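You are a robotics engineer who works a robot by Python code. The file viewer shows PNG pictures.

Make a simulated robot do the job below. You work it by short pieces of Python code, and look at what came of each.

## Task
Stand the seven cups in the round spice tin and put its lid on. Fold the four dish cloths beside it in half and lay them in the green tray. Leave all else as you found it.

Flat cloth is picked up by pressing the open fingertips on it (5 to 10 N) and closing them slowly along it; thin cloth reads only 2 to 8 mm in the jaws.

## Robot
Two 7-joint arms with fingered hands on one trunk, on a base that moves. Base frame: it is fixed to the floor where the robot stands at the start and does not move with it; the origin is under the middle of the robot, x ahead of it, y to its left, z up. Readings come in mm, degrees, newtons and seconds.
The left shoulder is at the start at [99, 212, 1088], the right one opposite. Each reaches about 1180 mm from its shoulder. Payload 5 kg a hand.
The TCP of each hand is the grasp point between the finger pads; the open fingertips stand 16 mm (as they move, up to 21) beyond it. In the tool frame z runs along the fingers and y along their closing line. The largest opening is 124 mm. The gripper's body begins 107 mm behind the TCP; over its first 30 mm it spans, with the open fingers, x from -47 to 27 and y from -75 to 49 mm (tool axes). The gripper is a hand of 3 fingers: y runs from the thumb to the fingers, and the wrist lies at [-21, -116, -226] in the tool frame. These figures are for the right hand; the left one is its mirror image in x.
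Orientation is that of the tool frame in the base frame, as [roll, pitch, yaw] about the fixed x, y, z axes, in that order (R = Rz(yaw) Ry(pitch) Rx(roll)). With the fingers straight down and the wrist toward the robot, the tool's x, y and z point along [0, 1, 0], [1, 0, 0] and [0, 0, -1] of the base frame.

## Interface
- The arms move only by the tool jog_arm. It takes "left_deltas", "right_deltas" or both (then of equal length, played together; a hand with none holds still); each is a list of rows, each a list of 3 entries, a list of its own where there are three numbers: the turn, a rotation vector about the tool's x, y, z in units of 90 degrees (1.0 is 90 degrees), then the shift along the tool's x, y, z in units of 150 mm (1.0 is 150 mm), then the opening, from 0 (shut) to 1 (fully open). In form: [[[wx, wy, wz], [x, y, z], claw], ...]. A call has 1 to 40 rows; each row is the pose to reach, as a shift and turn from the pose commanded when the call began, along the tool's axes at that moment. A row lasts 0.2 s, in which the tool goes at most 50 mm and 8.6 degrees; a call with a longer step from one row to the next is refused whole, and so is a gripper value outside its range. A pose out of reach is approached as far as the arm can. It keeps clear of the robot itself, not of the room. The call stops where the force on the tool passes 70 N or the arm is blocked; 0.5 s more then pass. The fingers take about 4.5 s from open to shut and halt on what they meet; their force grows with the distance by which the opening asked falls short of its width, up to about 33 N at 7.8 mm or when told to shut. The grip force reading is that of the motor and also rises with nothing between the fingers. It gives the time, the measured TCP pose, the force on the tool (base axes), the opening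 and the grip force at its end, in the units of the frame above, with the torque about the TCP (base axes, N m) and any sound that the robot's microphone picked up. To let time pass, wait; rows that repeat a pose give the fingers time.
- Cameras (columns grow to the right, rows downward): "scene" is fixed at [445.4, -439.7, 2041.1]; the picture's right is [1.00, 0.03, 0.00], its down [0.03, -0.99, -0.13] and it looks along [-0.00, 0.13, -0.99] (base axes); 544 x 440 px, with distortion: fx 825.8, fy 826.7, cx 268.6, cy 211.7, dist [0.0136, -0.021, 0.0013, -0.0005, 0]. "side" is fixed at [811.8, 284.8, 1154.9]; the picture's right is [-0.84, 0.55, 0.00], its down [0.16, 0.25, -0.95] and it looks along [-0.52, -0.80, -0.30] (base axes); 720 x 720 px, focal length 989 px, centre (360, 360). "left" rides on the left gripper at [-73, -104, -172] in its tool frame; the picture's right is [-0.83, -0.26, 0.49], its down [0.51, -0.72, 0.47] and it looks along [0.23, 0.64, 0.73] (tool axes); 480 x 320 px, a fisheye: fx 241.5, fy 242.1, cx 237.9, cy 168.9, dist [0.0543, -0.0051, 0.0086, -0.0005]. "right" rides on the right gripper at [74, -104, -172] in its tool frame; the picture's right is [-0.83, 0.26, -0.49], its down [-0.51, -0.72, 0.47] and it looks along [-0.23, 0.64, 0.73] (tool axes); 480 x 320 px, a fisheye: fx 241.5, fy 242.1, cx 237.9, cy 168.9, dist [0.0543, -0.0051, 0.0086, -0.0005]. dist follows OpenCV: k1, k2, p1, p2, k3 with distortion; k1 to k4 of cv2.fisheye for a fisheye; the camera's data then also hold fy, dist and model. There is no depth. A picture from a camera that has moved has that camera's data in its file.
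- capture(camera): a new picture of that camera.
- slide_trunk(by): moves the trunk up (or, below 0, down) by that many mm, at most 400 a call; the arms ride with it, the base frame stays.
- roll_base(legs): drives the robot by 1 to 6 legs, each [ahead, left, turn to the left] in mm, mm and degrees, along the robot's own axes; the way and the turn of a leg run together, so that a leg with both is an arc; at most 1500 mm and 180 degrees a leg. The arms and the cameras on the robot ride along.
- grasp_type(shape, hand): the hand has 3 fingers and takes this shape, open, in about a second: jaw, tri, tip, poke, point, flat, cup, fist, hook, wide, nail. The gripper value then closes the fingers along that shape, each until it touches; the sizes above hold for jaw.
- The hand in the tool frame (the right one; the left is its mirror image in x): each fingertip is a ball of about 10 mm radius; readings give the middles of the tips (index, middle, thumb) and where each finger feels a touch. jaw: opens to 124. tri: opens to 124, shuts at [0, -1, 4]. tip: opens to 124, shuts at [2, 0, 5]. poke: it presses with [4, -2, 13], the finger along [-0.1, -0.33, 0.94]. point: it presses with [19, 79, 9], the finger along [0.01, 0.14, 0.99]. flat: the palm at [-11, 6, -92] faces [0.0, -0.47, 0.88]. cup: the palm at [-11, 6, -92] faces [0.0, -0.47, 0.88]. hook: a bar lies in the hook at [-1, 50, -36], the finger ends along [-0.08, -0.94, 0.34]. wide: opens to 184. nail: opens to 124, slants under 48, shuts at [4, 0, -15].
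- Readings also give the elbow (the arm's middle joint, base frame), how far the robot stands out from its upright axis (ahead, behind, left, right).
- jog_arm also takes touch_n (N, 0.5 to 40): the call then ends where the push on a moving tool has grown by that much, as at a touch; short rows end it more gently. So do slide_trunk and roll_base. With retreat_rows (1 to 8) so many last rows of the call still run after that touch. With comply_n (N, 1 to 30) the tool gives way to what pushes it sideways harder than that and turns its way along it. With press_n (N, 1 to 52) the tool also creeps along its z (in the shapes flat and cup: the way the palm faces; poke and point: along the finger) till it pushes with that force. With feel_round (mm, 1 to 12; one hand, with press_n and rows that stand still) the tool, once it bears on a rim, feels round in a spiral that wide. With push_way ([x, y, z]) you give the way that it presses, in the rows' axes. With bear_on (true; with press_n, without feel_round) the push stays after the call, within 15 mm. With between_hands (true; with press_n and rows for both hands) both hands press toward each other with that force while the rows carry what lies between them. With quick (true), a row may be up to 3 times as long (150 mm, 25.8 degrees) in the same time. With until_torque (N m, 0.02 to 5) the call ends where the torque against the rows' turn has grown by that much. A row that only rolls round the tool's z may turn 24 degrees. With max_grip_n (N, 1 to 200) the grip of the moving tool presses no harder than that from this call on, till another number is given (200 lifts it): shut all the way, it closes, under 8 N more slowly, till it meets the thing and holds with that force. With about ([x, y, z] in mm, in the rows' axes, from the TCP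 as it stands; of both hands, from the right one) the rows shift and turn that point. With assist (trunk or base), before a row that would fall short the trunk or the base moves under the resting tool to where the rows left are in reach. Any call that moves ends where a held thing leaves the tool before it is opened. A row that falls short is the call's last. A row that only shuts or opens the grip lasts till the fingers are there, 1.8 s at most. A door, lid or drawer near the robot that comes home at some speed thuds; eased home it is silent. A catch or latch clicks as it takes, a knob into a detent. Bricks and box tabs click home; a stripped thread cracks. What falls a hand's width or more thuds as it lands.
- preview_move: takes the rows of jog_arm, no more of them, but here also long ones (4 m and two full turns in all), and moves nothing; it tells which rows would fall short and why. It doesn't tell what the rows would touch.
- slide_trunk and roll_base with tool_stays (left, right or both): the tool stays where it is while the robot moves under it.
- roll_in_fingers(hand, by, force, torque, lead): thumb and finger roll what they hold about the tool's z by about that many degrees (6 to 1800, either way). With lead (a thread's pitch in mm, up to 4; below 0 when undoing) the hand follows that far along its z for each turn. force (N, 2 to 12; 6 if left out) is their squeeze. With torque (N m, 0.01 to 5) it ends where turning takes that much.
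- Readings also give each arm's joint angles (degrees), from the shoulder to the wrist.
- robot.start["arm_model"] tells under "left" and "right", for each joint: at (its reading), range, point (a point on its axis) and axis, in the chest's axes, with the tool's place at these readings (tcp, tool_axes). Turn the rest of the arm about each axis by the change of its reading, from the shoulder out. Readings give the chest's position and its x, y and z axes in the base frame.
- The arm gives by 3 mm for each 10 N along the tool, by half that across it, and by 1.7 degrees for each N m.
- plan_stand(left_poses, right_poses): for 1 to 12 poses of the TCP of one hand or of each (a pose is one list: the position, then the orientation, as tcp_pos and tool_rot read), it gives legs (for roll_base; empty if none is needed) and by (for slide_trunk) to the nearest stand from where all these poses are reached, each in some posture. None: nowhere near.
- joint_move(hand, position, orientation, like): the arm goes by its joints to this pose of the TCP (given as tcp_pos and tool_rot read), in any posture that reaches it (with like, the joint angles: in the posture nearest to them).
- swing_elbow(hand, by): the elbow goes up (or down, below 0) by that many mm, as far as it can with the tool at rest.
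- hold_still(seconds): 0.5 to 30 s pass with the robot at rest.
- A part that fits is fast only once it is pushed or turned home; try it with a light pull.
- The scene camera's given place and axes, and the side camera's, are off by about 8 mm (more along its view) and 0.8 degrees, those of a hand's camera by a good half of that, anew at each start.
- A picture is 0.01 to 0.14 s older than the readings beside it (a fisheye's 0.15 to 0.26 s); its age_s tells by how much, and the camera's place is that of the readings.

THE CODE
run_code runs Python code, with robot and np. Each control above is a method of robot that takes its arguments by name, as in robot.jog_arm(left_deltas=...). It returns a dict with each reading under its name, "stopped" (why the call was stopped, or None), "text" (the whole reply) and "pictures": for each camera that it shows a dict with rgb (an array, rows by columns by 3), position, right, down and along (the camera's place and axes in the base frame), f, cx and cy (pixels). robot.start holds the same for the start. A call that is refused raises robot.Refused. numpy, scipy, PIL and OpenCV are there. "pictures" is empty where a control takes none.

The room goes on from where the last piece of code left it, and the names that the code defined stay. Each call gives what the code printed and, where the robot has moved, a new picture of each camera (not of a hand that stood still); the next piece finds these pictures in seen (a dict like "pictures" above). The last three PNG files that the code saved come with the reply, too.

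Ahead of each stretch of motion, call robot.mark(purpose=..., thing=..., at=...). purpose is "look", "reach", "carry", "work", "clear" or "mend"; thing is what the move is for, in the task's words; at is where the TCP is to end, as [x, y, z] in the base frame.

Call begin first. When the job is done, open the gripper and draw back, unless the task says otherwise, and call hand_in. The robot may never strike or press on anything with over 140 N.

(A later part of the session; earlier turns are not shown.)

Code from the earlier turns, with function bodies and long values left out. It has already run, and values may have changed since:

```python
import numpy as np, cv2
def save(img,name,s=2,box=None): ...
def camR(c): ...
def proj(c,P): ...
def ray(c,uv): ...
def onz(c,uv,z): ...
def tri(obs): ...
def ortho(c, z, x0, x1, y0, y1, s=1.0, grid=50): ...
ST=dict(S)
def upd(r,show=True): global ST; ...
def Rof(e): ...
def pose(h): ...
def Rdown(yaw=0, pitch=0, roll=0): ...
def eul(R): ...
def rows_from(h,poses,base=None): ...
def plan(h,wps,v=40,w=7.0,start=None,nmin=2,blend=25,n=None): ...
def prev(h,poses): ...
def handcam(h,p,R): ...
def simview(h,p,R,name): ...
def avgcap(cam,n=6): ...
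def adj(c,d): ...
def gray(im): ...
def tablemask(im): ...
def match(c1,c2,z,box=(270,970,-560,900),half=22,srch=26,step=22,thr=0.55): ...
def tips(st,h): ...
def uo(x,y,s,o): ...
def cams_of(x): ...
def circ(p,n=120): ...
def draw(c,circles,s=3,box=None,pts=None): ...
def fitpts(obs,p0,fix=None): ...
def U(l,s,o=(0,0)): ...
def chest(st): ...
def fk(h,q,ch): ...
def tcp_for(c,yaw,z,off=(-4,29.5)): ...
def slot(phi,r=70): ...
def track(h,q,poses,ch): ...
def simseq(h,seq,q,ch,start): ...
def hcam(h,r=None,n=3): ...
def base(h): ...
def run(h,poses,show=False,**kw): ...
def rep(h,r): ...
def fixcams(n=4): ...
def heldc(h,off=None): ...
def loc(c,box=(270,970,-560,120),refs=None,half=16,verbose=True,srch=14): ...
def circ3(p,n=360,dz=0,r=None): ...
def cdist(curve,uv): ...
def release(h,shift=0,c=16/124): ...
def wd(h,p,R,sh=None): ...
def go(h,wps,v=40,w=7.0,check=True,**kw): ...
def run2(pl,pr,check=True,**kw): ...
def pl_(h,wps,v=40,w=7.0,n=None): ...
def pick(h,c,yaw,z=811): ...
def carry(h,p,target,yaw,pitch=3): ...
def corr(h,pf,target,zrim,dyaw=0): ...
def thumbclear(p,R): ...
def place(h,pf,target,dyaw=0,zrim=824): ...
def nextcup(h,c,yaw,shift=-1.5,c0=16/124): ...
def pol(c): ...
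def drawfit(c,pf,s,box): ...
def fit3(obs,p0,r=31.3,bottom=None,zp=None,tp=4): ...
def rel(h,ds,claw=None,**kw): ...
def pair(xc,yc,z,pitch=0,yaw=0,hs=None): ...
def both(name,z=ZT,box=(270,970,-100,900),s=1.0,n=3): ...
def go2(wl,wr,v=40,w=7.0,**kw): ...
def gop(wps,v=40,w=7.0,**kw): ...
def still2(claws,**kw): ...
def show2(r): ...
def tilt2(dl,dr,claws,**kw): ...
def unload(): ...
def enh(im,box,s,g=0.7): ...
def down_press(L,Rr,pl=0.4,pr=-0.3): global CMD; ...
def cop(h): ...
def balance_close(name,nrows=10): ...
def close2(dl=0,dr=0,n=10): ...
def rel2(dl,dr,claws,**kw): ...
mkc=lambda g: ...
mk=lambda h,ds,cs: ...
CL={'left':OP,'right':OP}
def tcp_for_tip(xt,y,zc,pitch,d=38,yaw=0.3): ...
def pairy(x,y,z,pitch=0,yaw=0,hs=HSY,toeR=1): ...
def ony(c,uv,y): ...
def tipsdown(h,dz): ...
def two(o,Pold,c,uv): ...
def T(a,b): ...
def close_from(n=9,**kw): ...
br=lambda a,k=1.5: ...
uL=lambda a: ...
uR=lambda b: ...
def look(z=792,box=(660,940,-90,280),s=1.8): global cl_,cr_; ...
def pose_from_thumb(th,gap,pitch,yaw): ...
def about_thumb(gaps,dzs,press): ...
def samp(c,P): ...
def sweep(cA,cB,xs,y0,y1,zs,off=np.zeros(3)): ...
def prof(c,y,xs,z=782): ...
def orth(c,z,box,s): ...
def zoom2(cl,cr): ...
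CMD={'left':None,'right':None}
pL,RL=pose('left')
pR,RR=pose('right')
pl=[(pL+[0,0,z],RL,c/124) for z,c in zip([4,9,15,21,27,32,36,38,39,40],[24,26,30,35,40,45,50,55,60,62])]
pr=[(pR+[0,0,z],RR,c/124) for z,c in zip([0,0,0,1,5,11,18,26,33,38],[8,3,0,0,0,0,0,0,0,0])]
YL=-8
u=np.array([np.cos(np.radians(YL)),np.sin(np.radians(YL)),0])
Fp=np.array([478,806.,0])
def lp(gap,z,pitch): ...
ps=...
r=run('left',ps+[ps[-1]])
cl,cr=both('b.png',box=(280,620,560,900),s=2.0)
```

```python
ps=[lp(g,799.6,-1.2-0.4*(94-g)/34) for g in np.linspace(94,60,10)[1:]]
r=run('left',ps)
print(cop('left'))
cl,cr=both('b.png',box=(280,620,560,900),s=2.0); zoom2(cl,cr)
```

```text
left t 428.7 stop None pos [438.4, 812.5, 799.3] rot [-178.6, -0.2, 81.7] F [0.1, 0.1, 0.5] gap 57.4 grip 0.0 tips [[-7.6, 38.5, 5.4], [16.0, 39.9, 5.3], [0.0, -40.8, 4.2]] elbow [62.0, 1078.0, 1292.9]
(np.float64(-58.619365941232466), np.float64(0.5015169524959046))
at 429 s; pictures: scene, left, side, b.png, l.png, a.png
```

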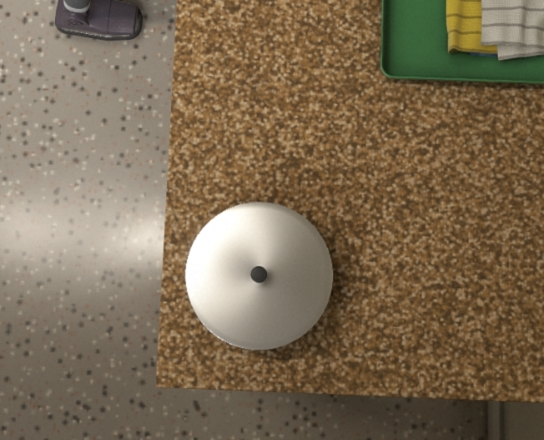

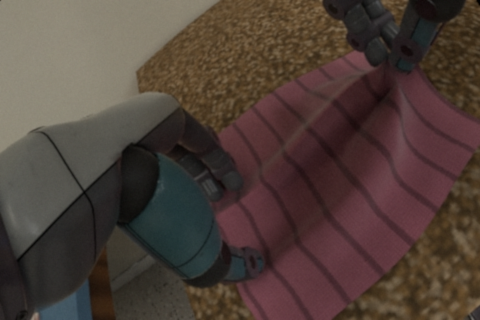

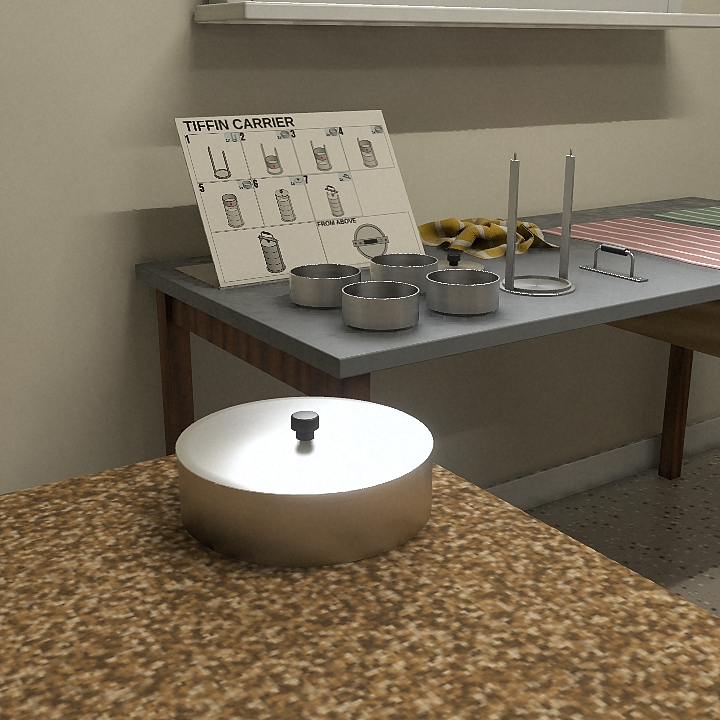

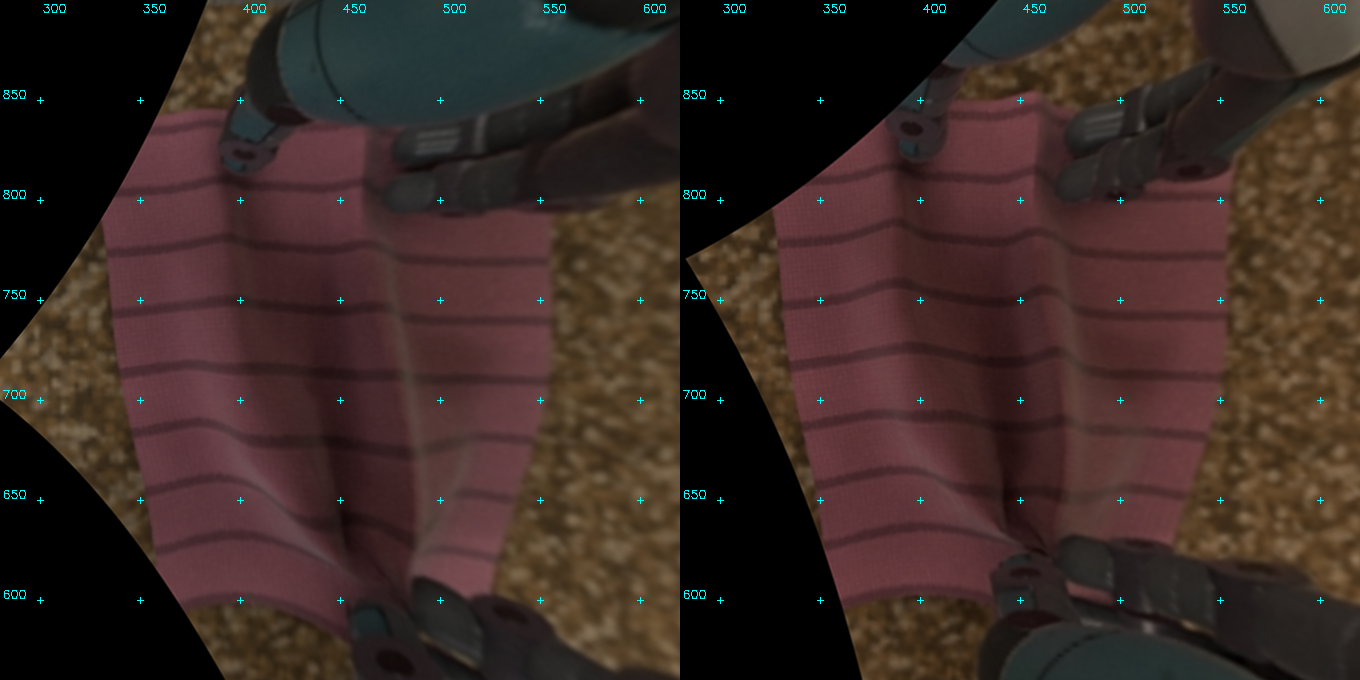

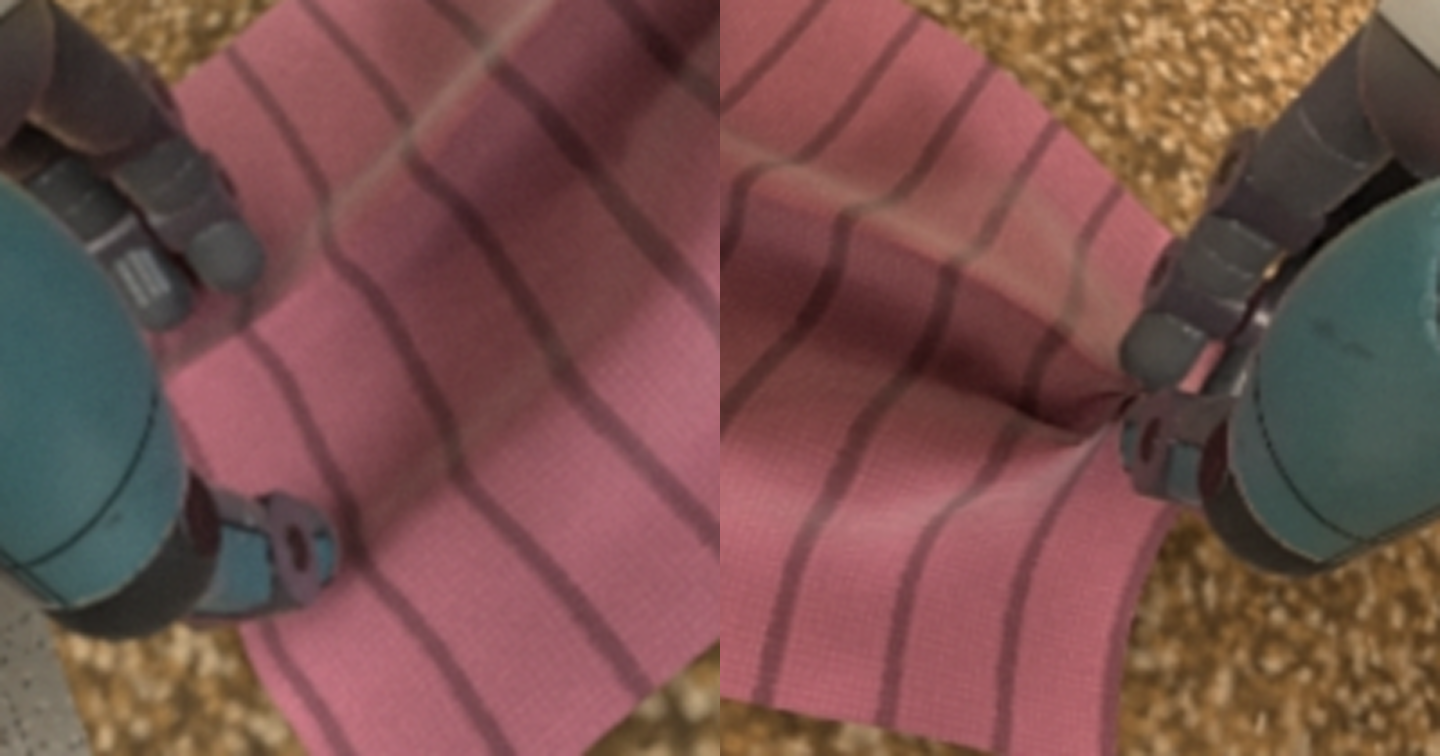

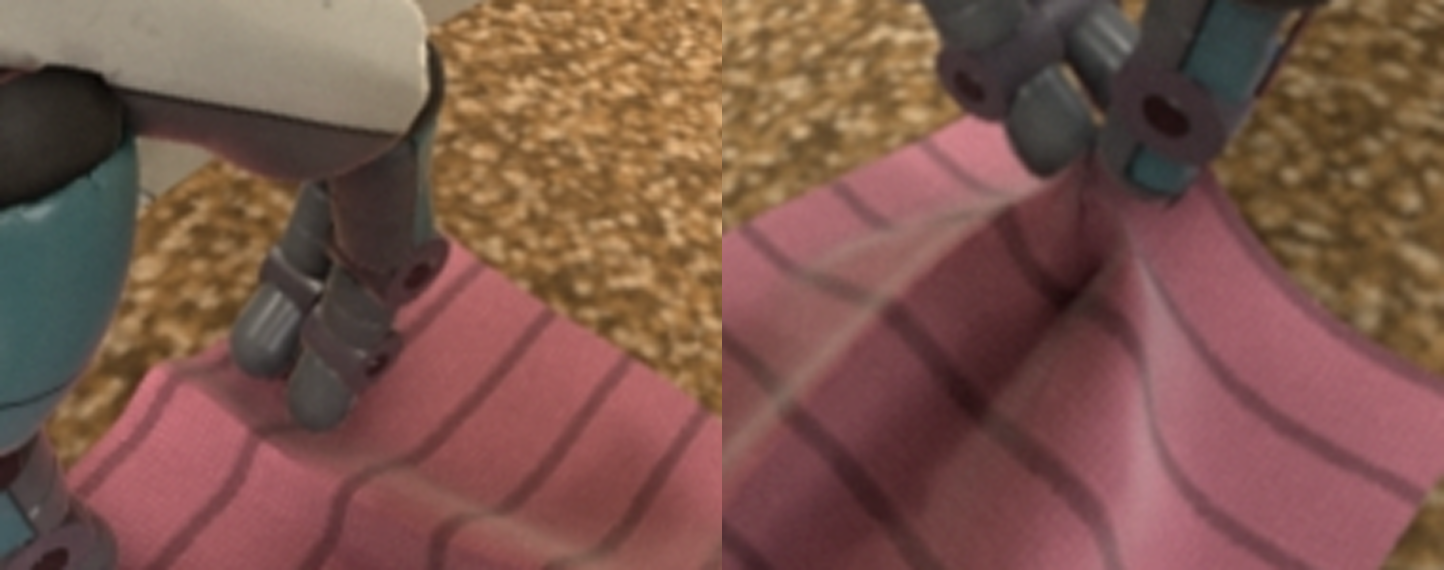

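```python
robot.mark(purpose='work',thing='pink dish cloth',at=[438,812,797])
p,R=pose('left'); CMD['left']=None
R1=Rdown(YL,0.7); g=CL['left']
ps=[(p+[0,0,-0.5],Rdown(YL,-0.4),g),(p+[0,0,-1],R1,g)]+[(p+[0,0,-1],R1,g)]*3
r=run('left',ps,press_n=7)
print(cop('left'),ST['left_touch'] if 'left_touch' in ST else None)
cl,cr=both('b.png',box=(280,620,560,900),s=2.0); zoom2(cl,cr)
```

```text
left t 430.0 stop None pos [438.3, 811.7, 797.5] rot [179.7, -0.1, 82.2] F [1.0, 1.4, 6.8] gap 60.0 grip 0.1 tips [[-8.5, 39.8, 5.4], [16.0, 39.9, 5.3], [0.0, -40.8, 4.2]] elbow [60.0, 1077.9, 1292.0]
    left_mean force : [0.55, 0.94, 6.29]
    right_mean force : [-0.3, 0.34, -0.29]
(np.float64(-11.929659315228065), np.float64(6.793046068896058)) [[-13.8, 34.2, 16.3], None, None]
at 430 s; pictures: scene, side, b.png, l.png, a.png
```

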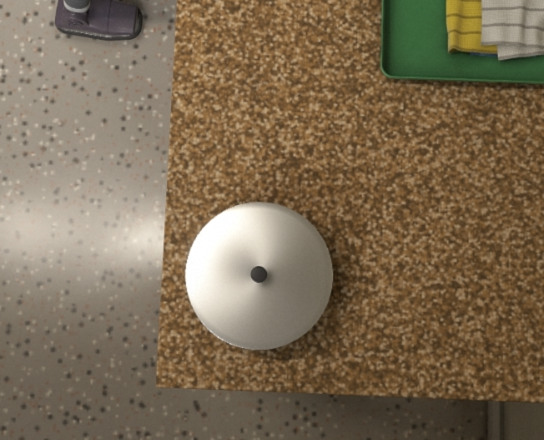

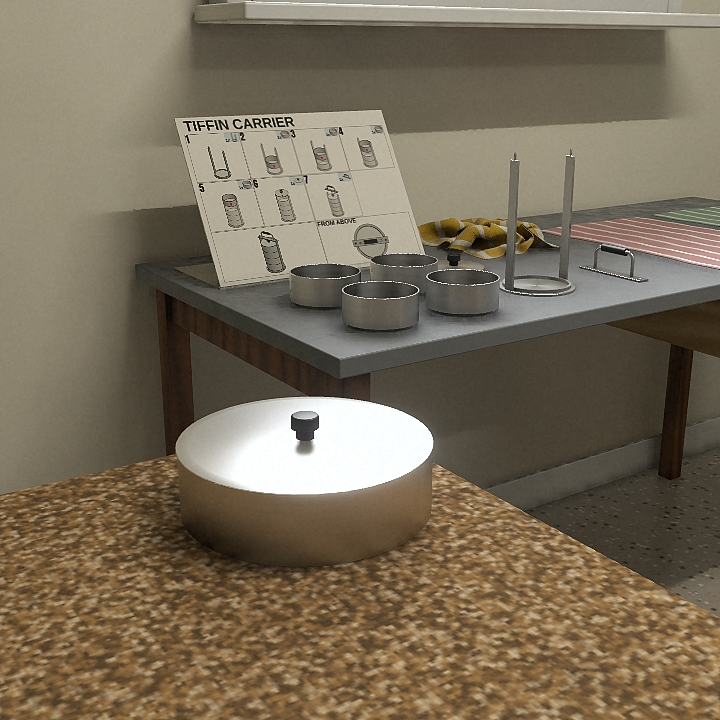

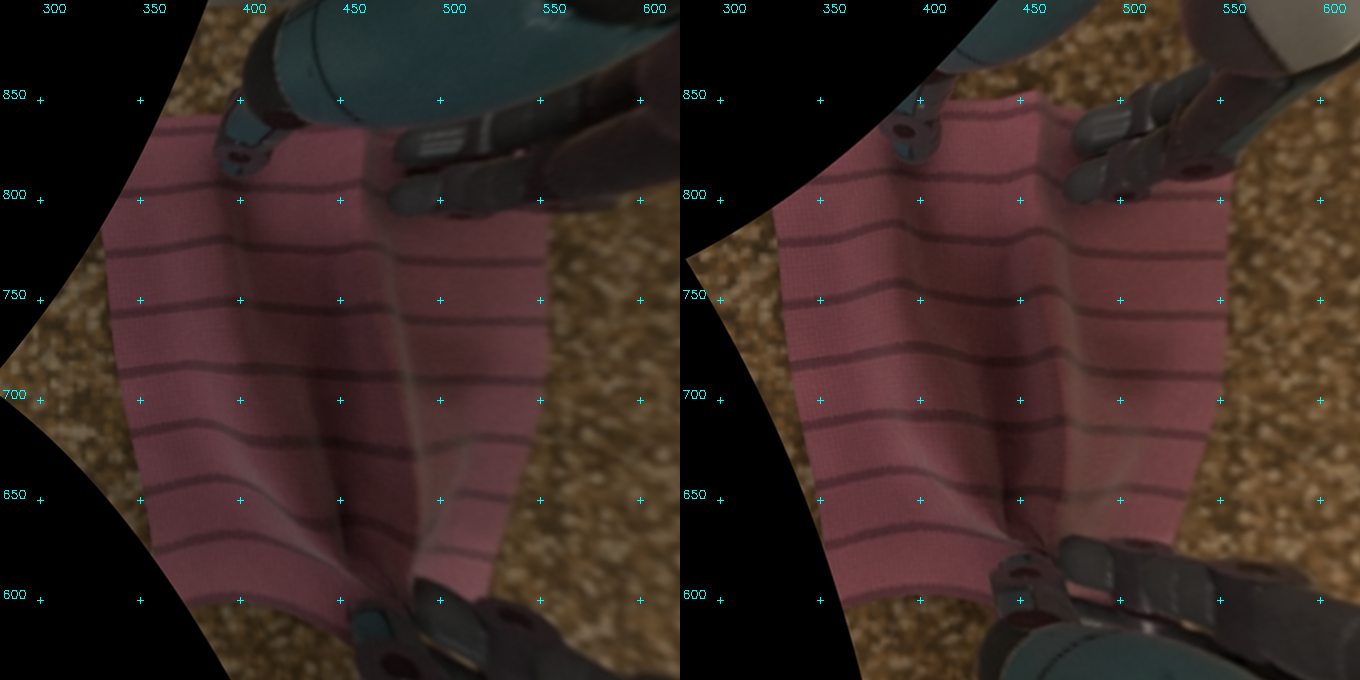

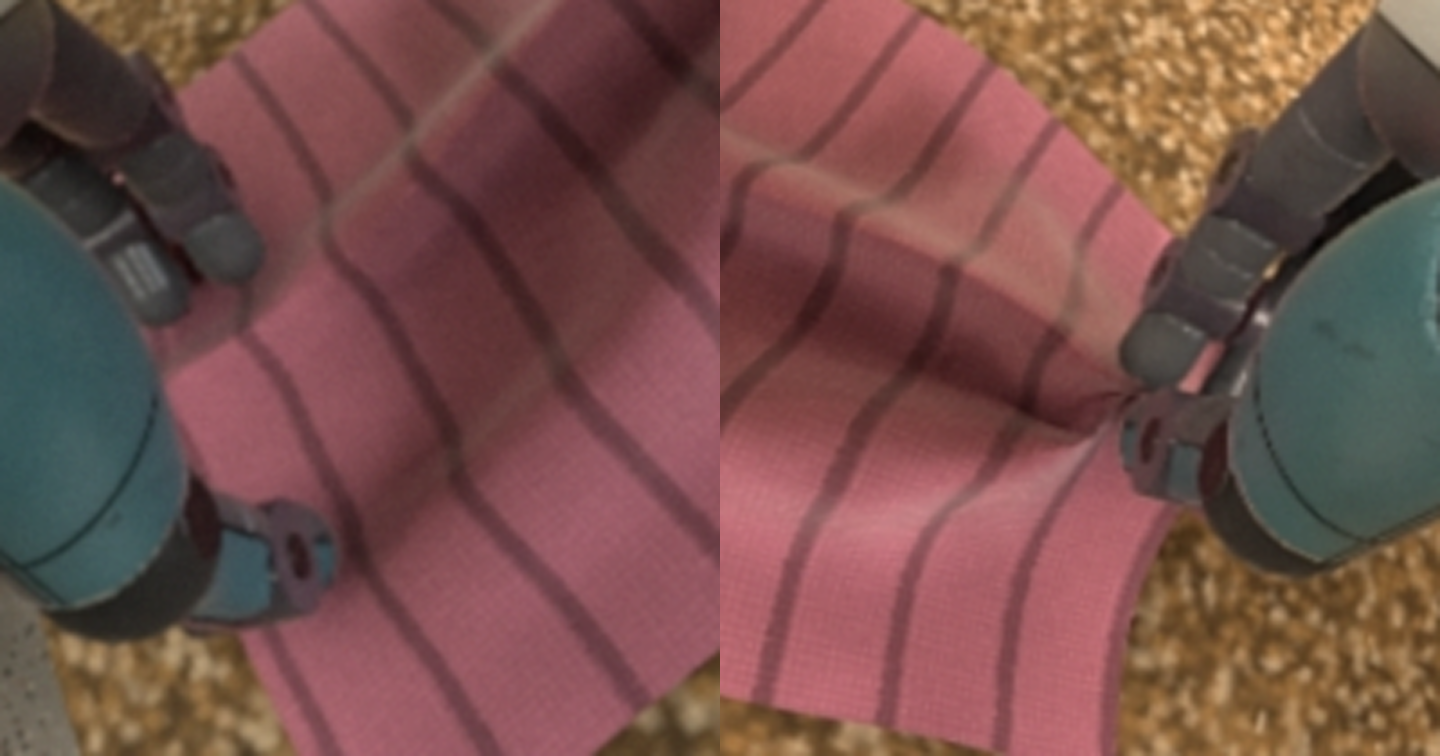

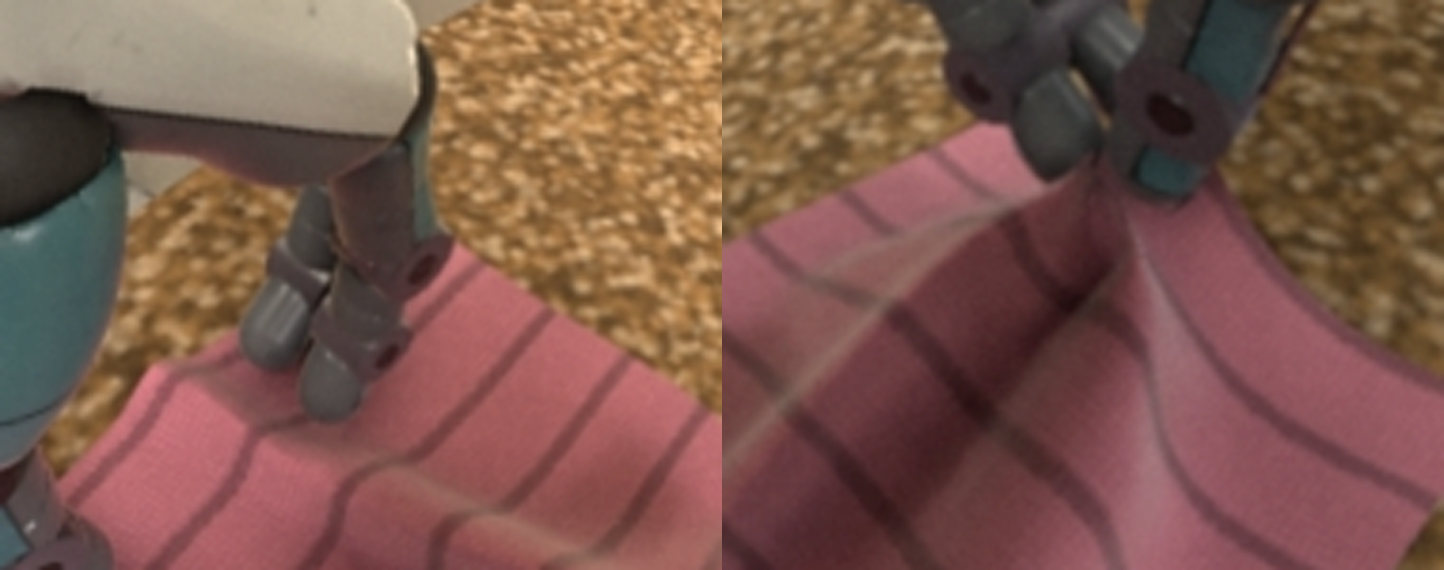

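```python
def closeL(gs,**kw):
    r=robot.jog_arm(left_deltas=[[[0,0,0],[0,0,0],float(g)/124] for g in gs],**kw); upd(r,False); CL['left']=gs[-1]/124; CMD['left']=None; show2(r); return r
r=closeL([56,52,48,44,40,36,32,28],press_n=7,max_grip_n=20)
print(cop('left'))
cl,cr=both('b.png',box=(280,620,560,900),s=2.0); zoom2(cl,cr)
```

```text
t 431.4 stop stopped in row 3 (left hand): the held thing left the tool; the commanded pose is now the measured one
  left tcp_pos [440.6, 811.1, 797.5] tool_rot [179.4, -0.1, 82.1] contact_force [-0.7, 0.4, 2.7] torque [-0.03, -0.01, -0.01] finger_gap 45.8 grasp_force 0.0 fingertips [[-9.4, 33.1, 4.9], [15.3, 32.8, 5.3], [-0.2, -34.8, 3.6]] touch [None, None, [-4.9, -38.6, 15.5]]
  right tcp_pos [437.2, 632.2, 838.2] tool_rot [-179.6, 0.1, 89.0] contact_force [-0.4, 0.3, -0.3] torque [-0.04, -0.1, -0.04] finger_gap 6.5 grasp_force 20.2 fingertips [[9.3, 10.7, 3.8], [-14.5, 9.2, 3.0], [0.6, -9.7, 2.5]] touch None
    stopped in row 3 (left hand) : the held thing left the tool; the commanded pose is now the measured one
(np.float64(9.443940653320736), np.float64(2.7071606850175893))
at 431 s; pictures: scene, left, side, b.png, l.png, a.png
```

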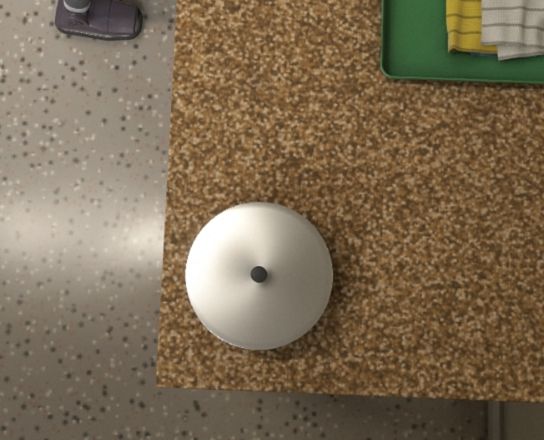

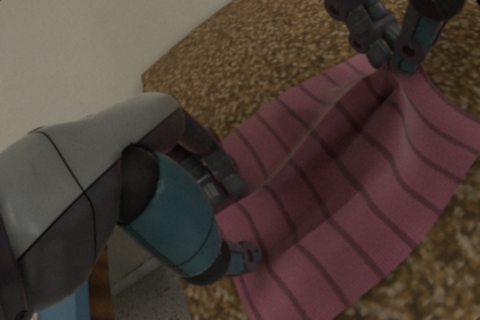

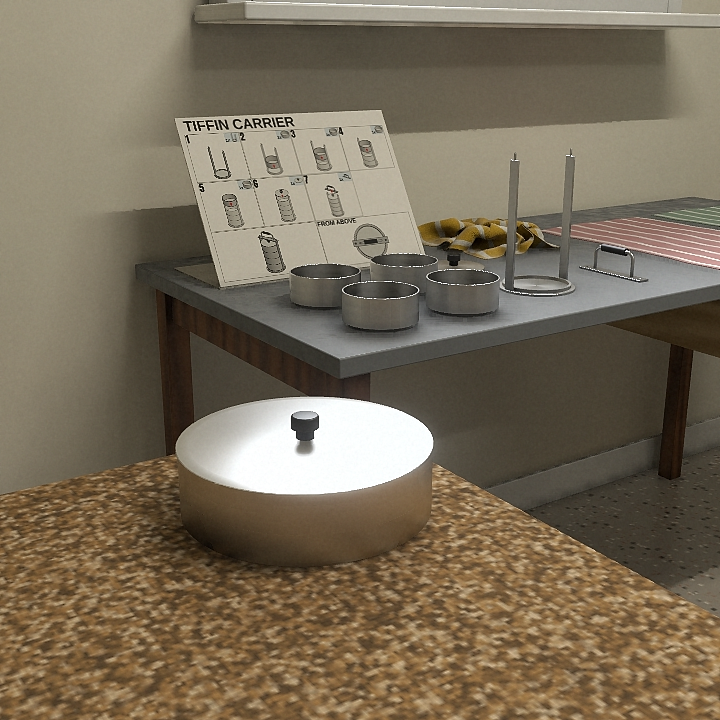

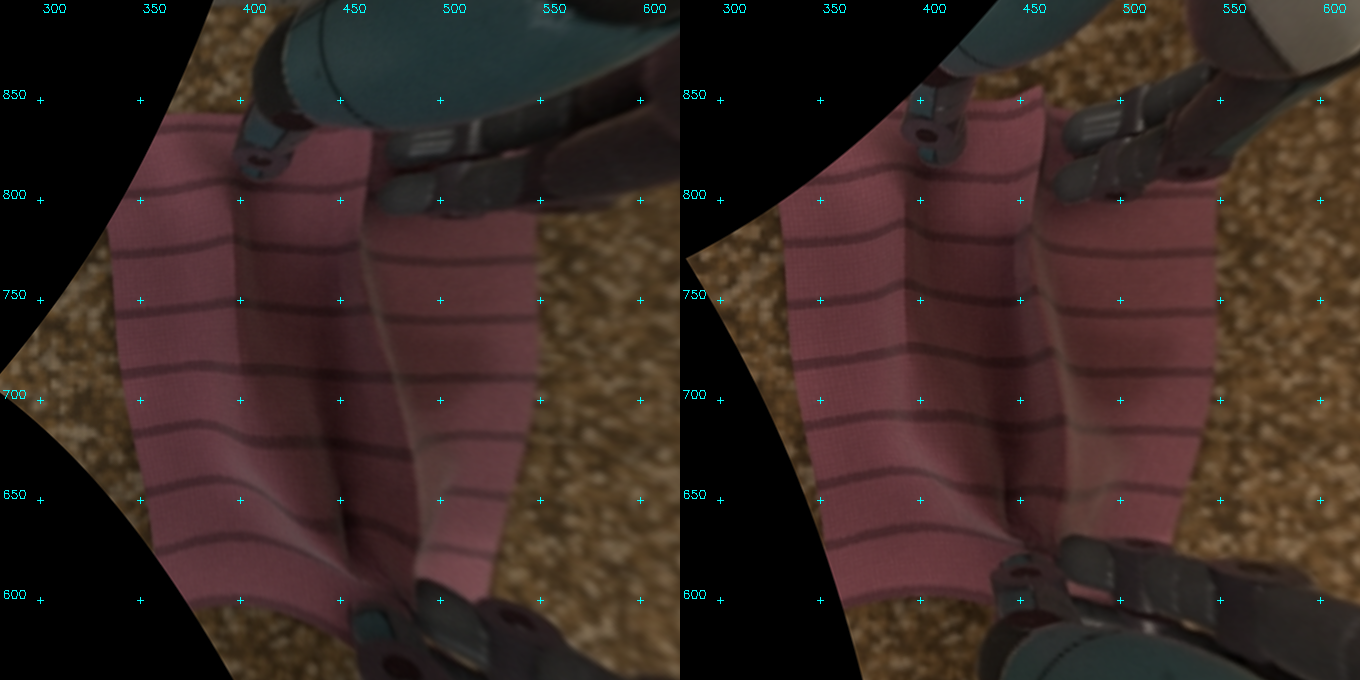

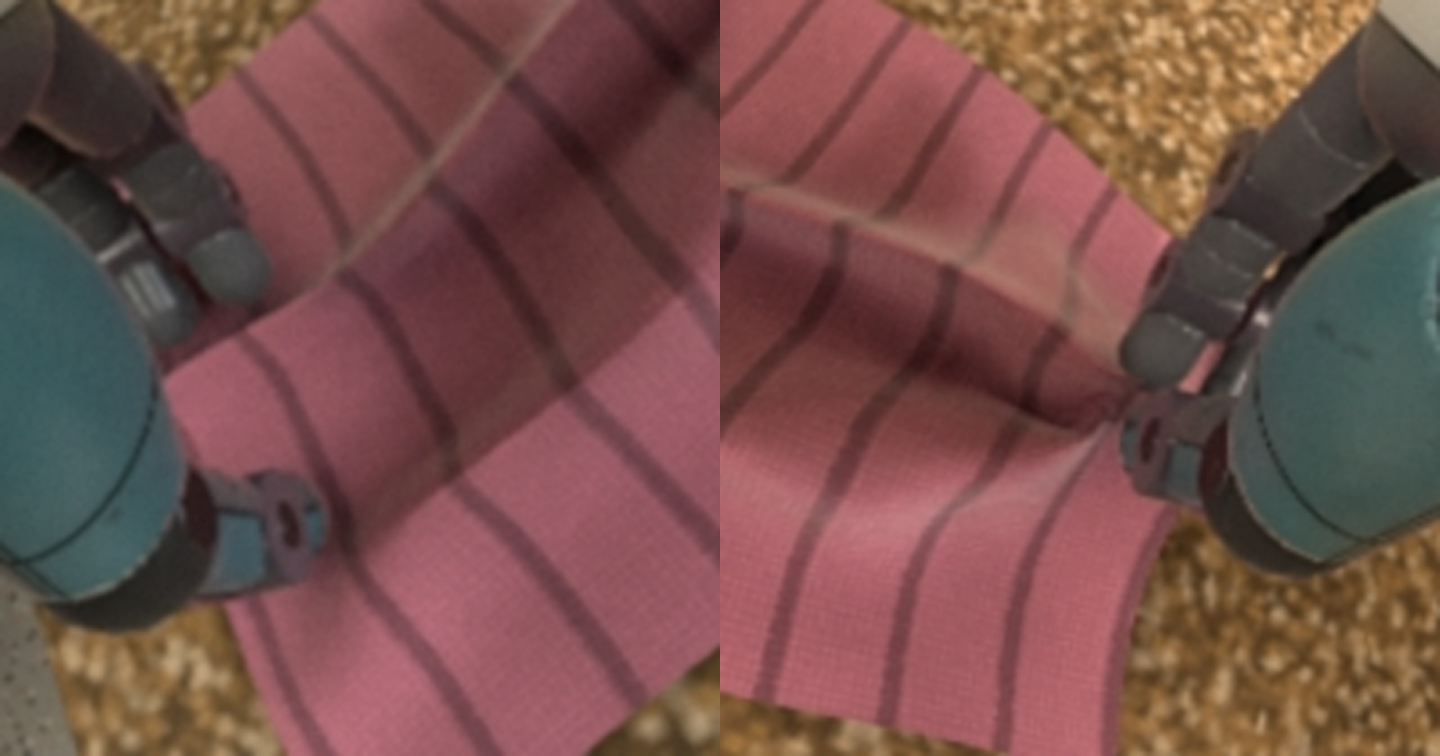

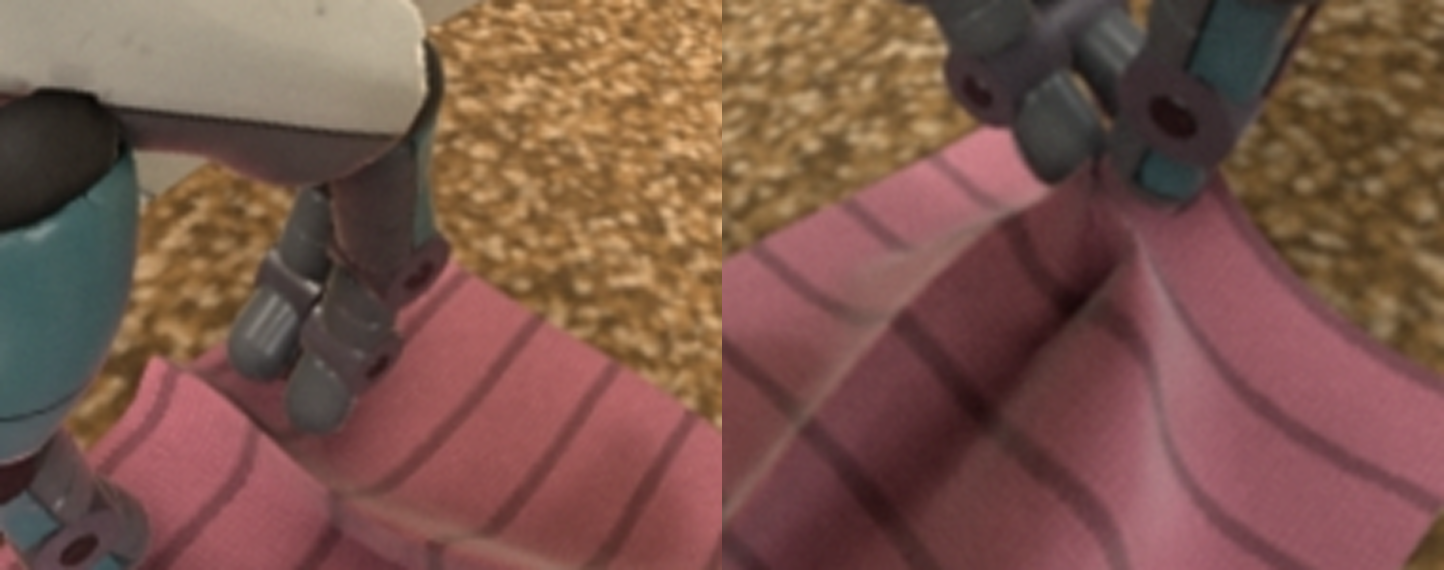

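```python
r=closeL([46,46,42,38,34,30,26,22,18,14,10,5,0,0,0],press_n=6,max_grip_n=20)
print(cop('left'))
cl,cr=both('b.png',box=(280,620,560,900),s=2.0); zoom2(cl,cr)
```

```text
t 433.1 stop stopped in row 4 (left hand): the held thing left the tool; the commanded pose is now the measured one
  left tcp_pos [441.1, 810.3, 797.6] tool_rot [179.4, -0.1, 82.1] contact_force [0.5, -1.3, 7.7] torque [0.07, 0.06, 0.06] finger_gap 35.2 grasp_force 0.1 fingertips [[-8.6, 29.2, 5.2], [16.0, 27.8, 4.7], [-1.0, -27.9, 3.4]] touch None
  right tcp_pos [437.1, 631.9, 838.1] tool_rot [-179.6, 0.1, 89.0] contact_force [-0.1, 0.4, -0.2] torque [-0.02, -0.03, -0.02] finger_gap 6.5 grasp_force 19.7 fingertips [[9.3, 10.7, 3.8], [-14.5, 9.2, 3.0], [0.6, -9.7, 2.5]] touch None
    stopped in row 4 (left hand) : the held thing left the tool; the commanded pose is now the measured one
(np.float64(-10.556588830568339), np.float64(7.694636133819271))
at 433 s; pictures: scene, left, side, b.png, l.png, a.png
```

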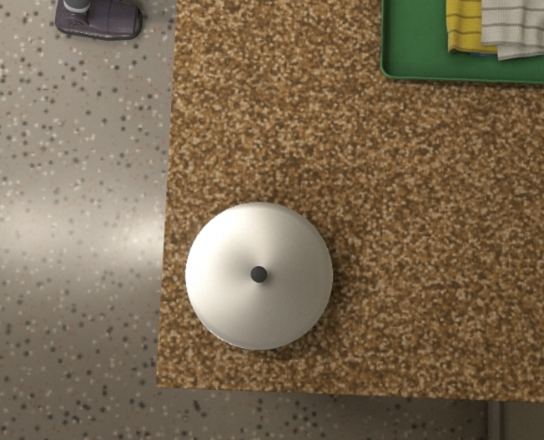

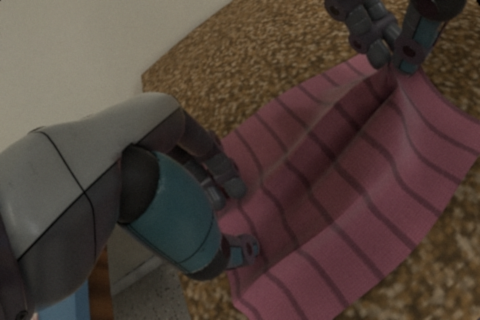

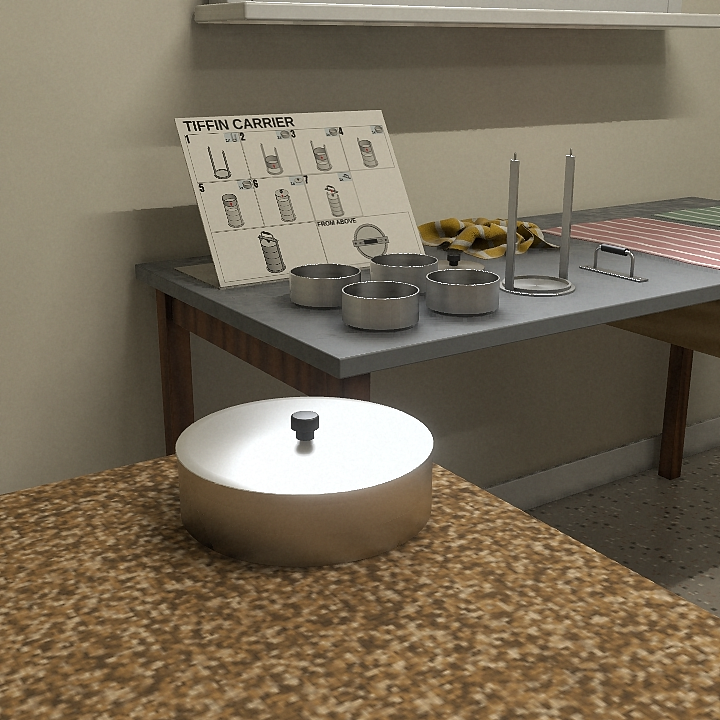

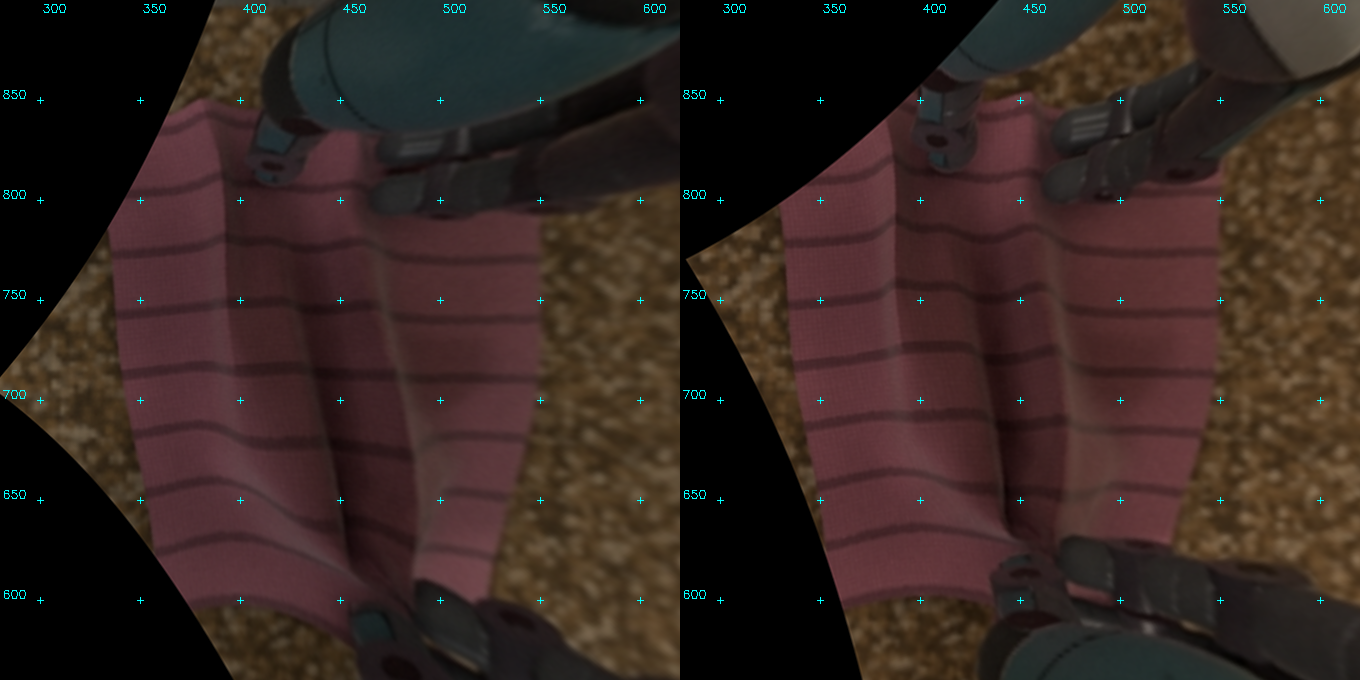

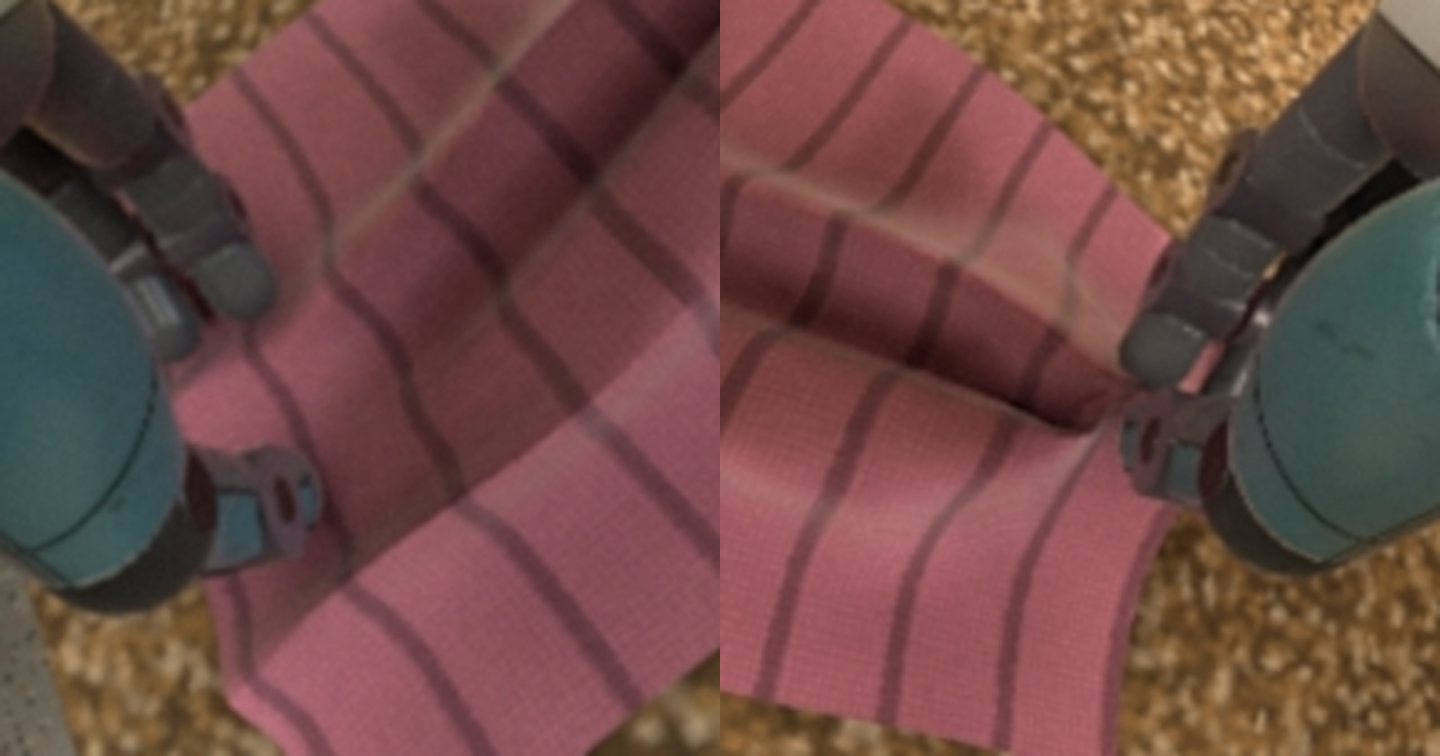

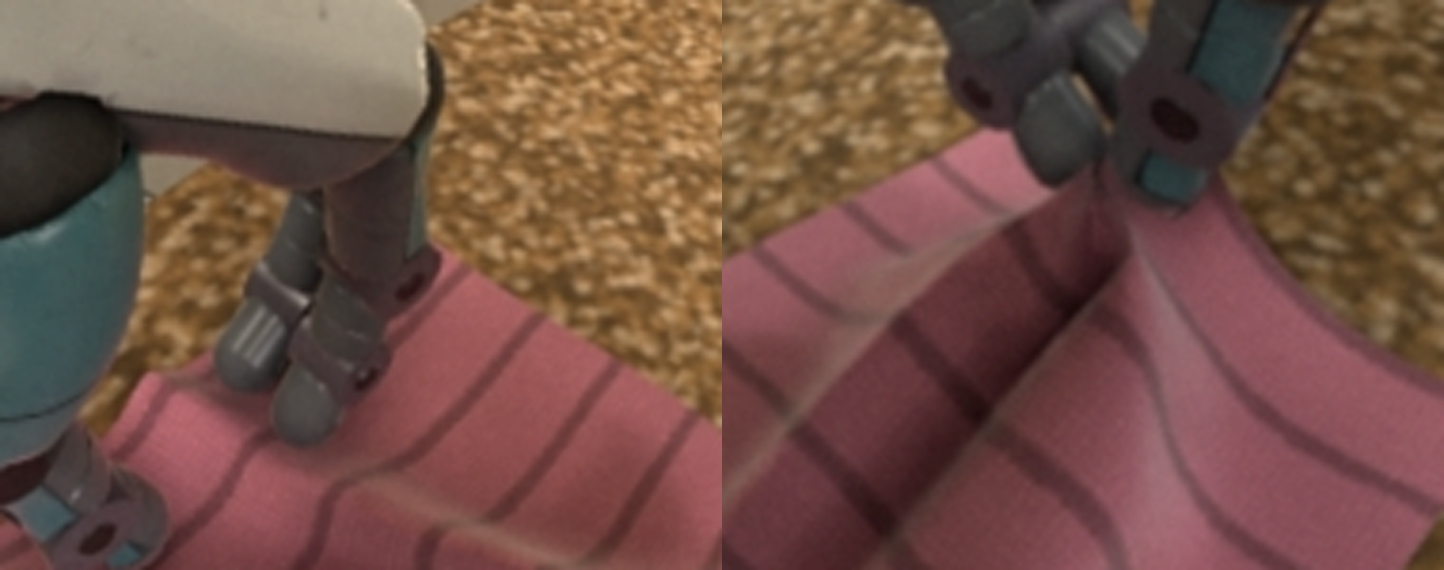

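```python
rows=[[[0,0,0],[0,0,dz/150],0.0] for dz in [0.8,1.6,2.2,2.2,2.2,2.0,1.5,1.0]]
r=robot.jog_arm(left_deltas=rows,max_grip_n=20); upd(r,False); CL['left']=0; CMD['left']=None; show2(r)
print(cop('left'))
cl,cr=both('b.png',box=(280,620,560,900),s=2.0); zoom2(cl,cr)
```

```text
t 436.8 stop None
  left tcp_pos [440.3, 810.2, 796.0] tool_rot [179.6, 0.1, 82.1] contact_force [-2.0, -2.4, 4.0] torque [-0.01, 0.08, 0.03] finger_gap 3.4 grasp_force 20.4 fingertips [[-6.5, 0.0, 3.7], [14.4, 9.6, 1.5], [2.1, -11.6, 2.0]] touch None
  right tcp_pos [437.2, 632.0, 838.0] tool_rot [-179.6, 0.1, 89.0] contact_force [-0.1, 1.1, -0.3] torque [-0.06, -0.02, -0.04] finger_gap 6.5 grasp_force 20.1 fingertips [[9.3, 10.7, 3.8], [-14.5, 9.2, 3.0], [0.6, -9.7, 2.5]] touch None
(np.float64(-12.938602911217288), np.float64(4.0067948594782585))
at 437 s; pictures: scene, left, side, b.png, l.png, a.png
```

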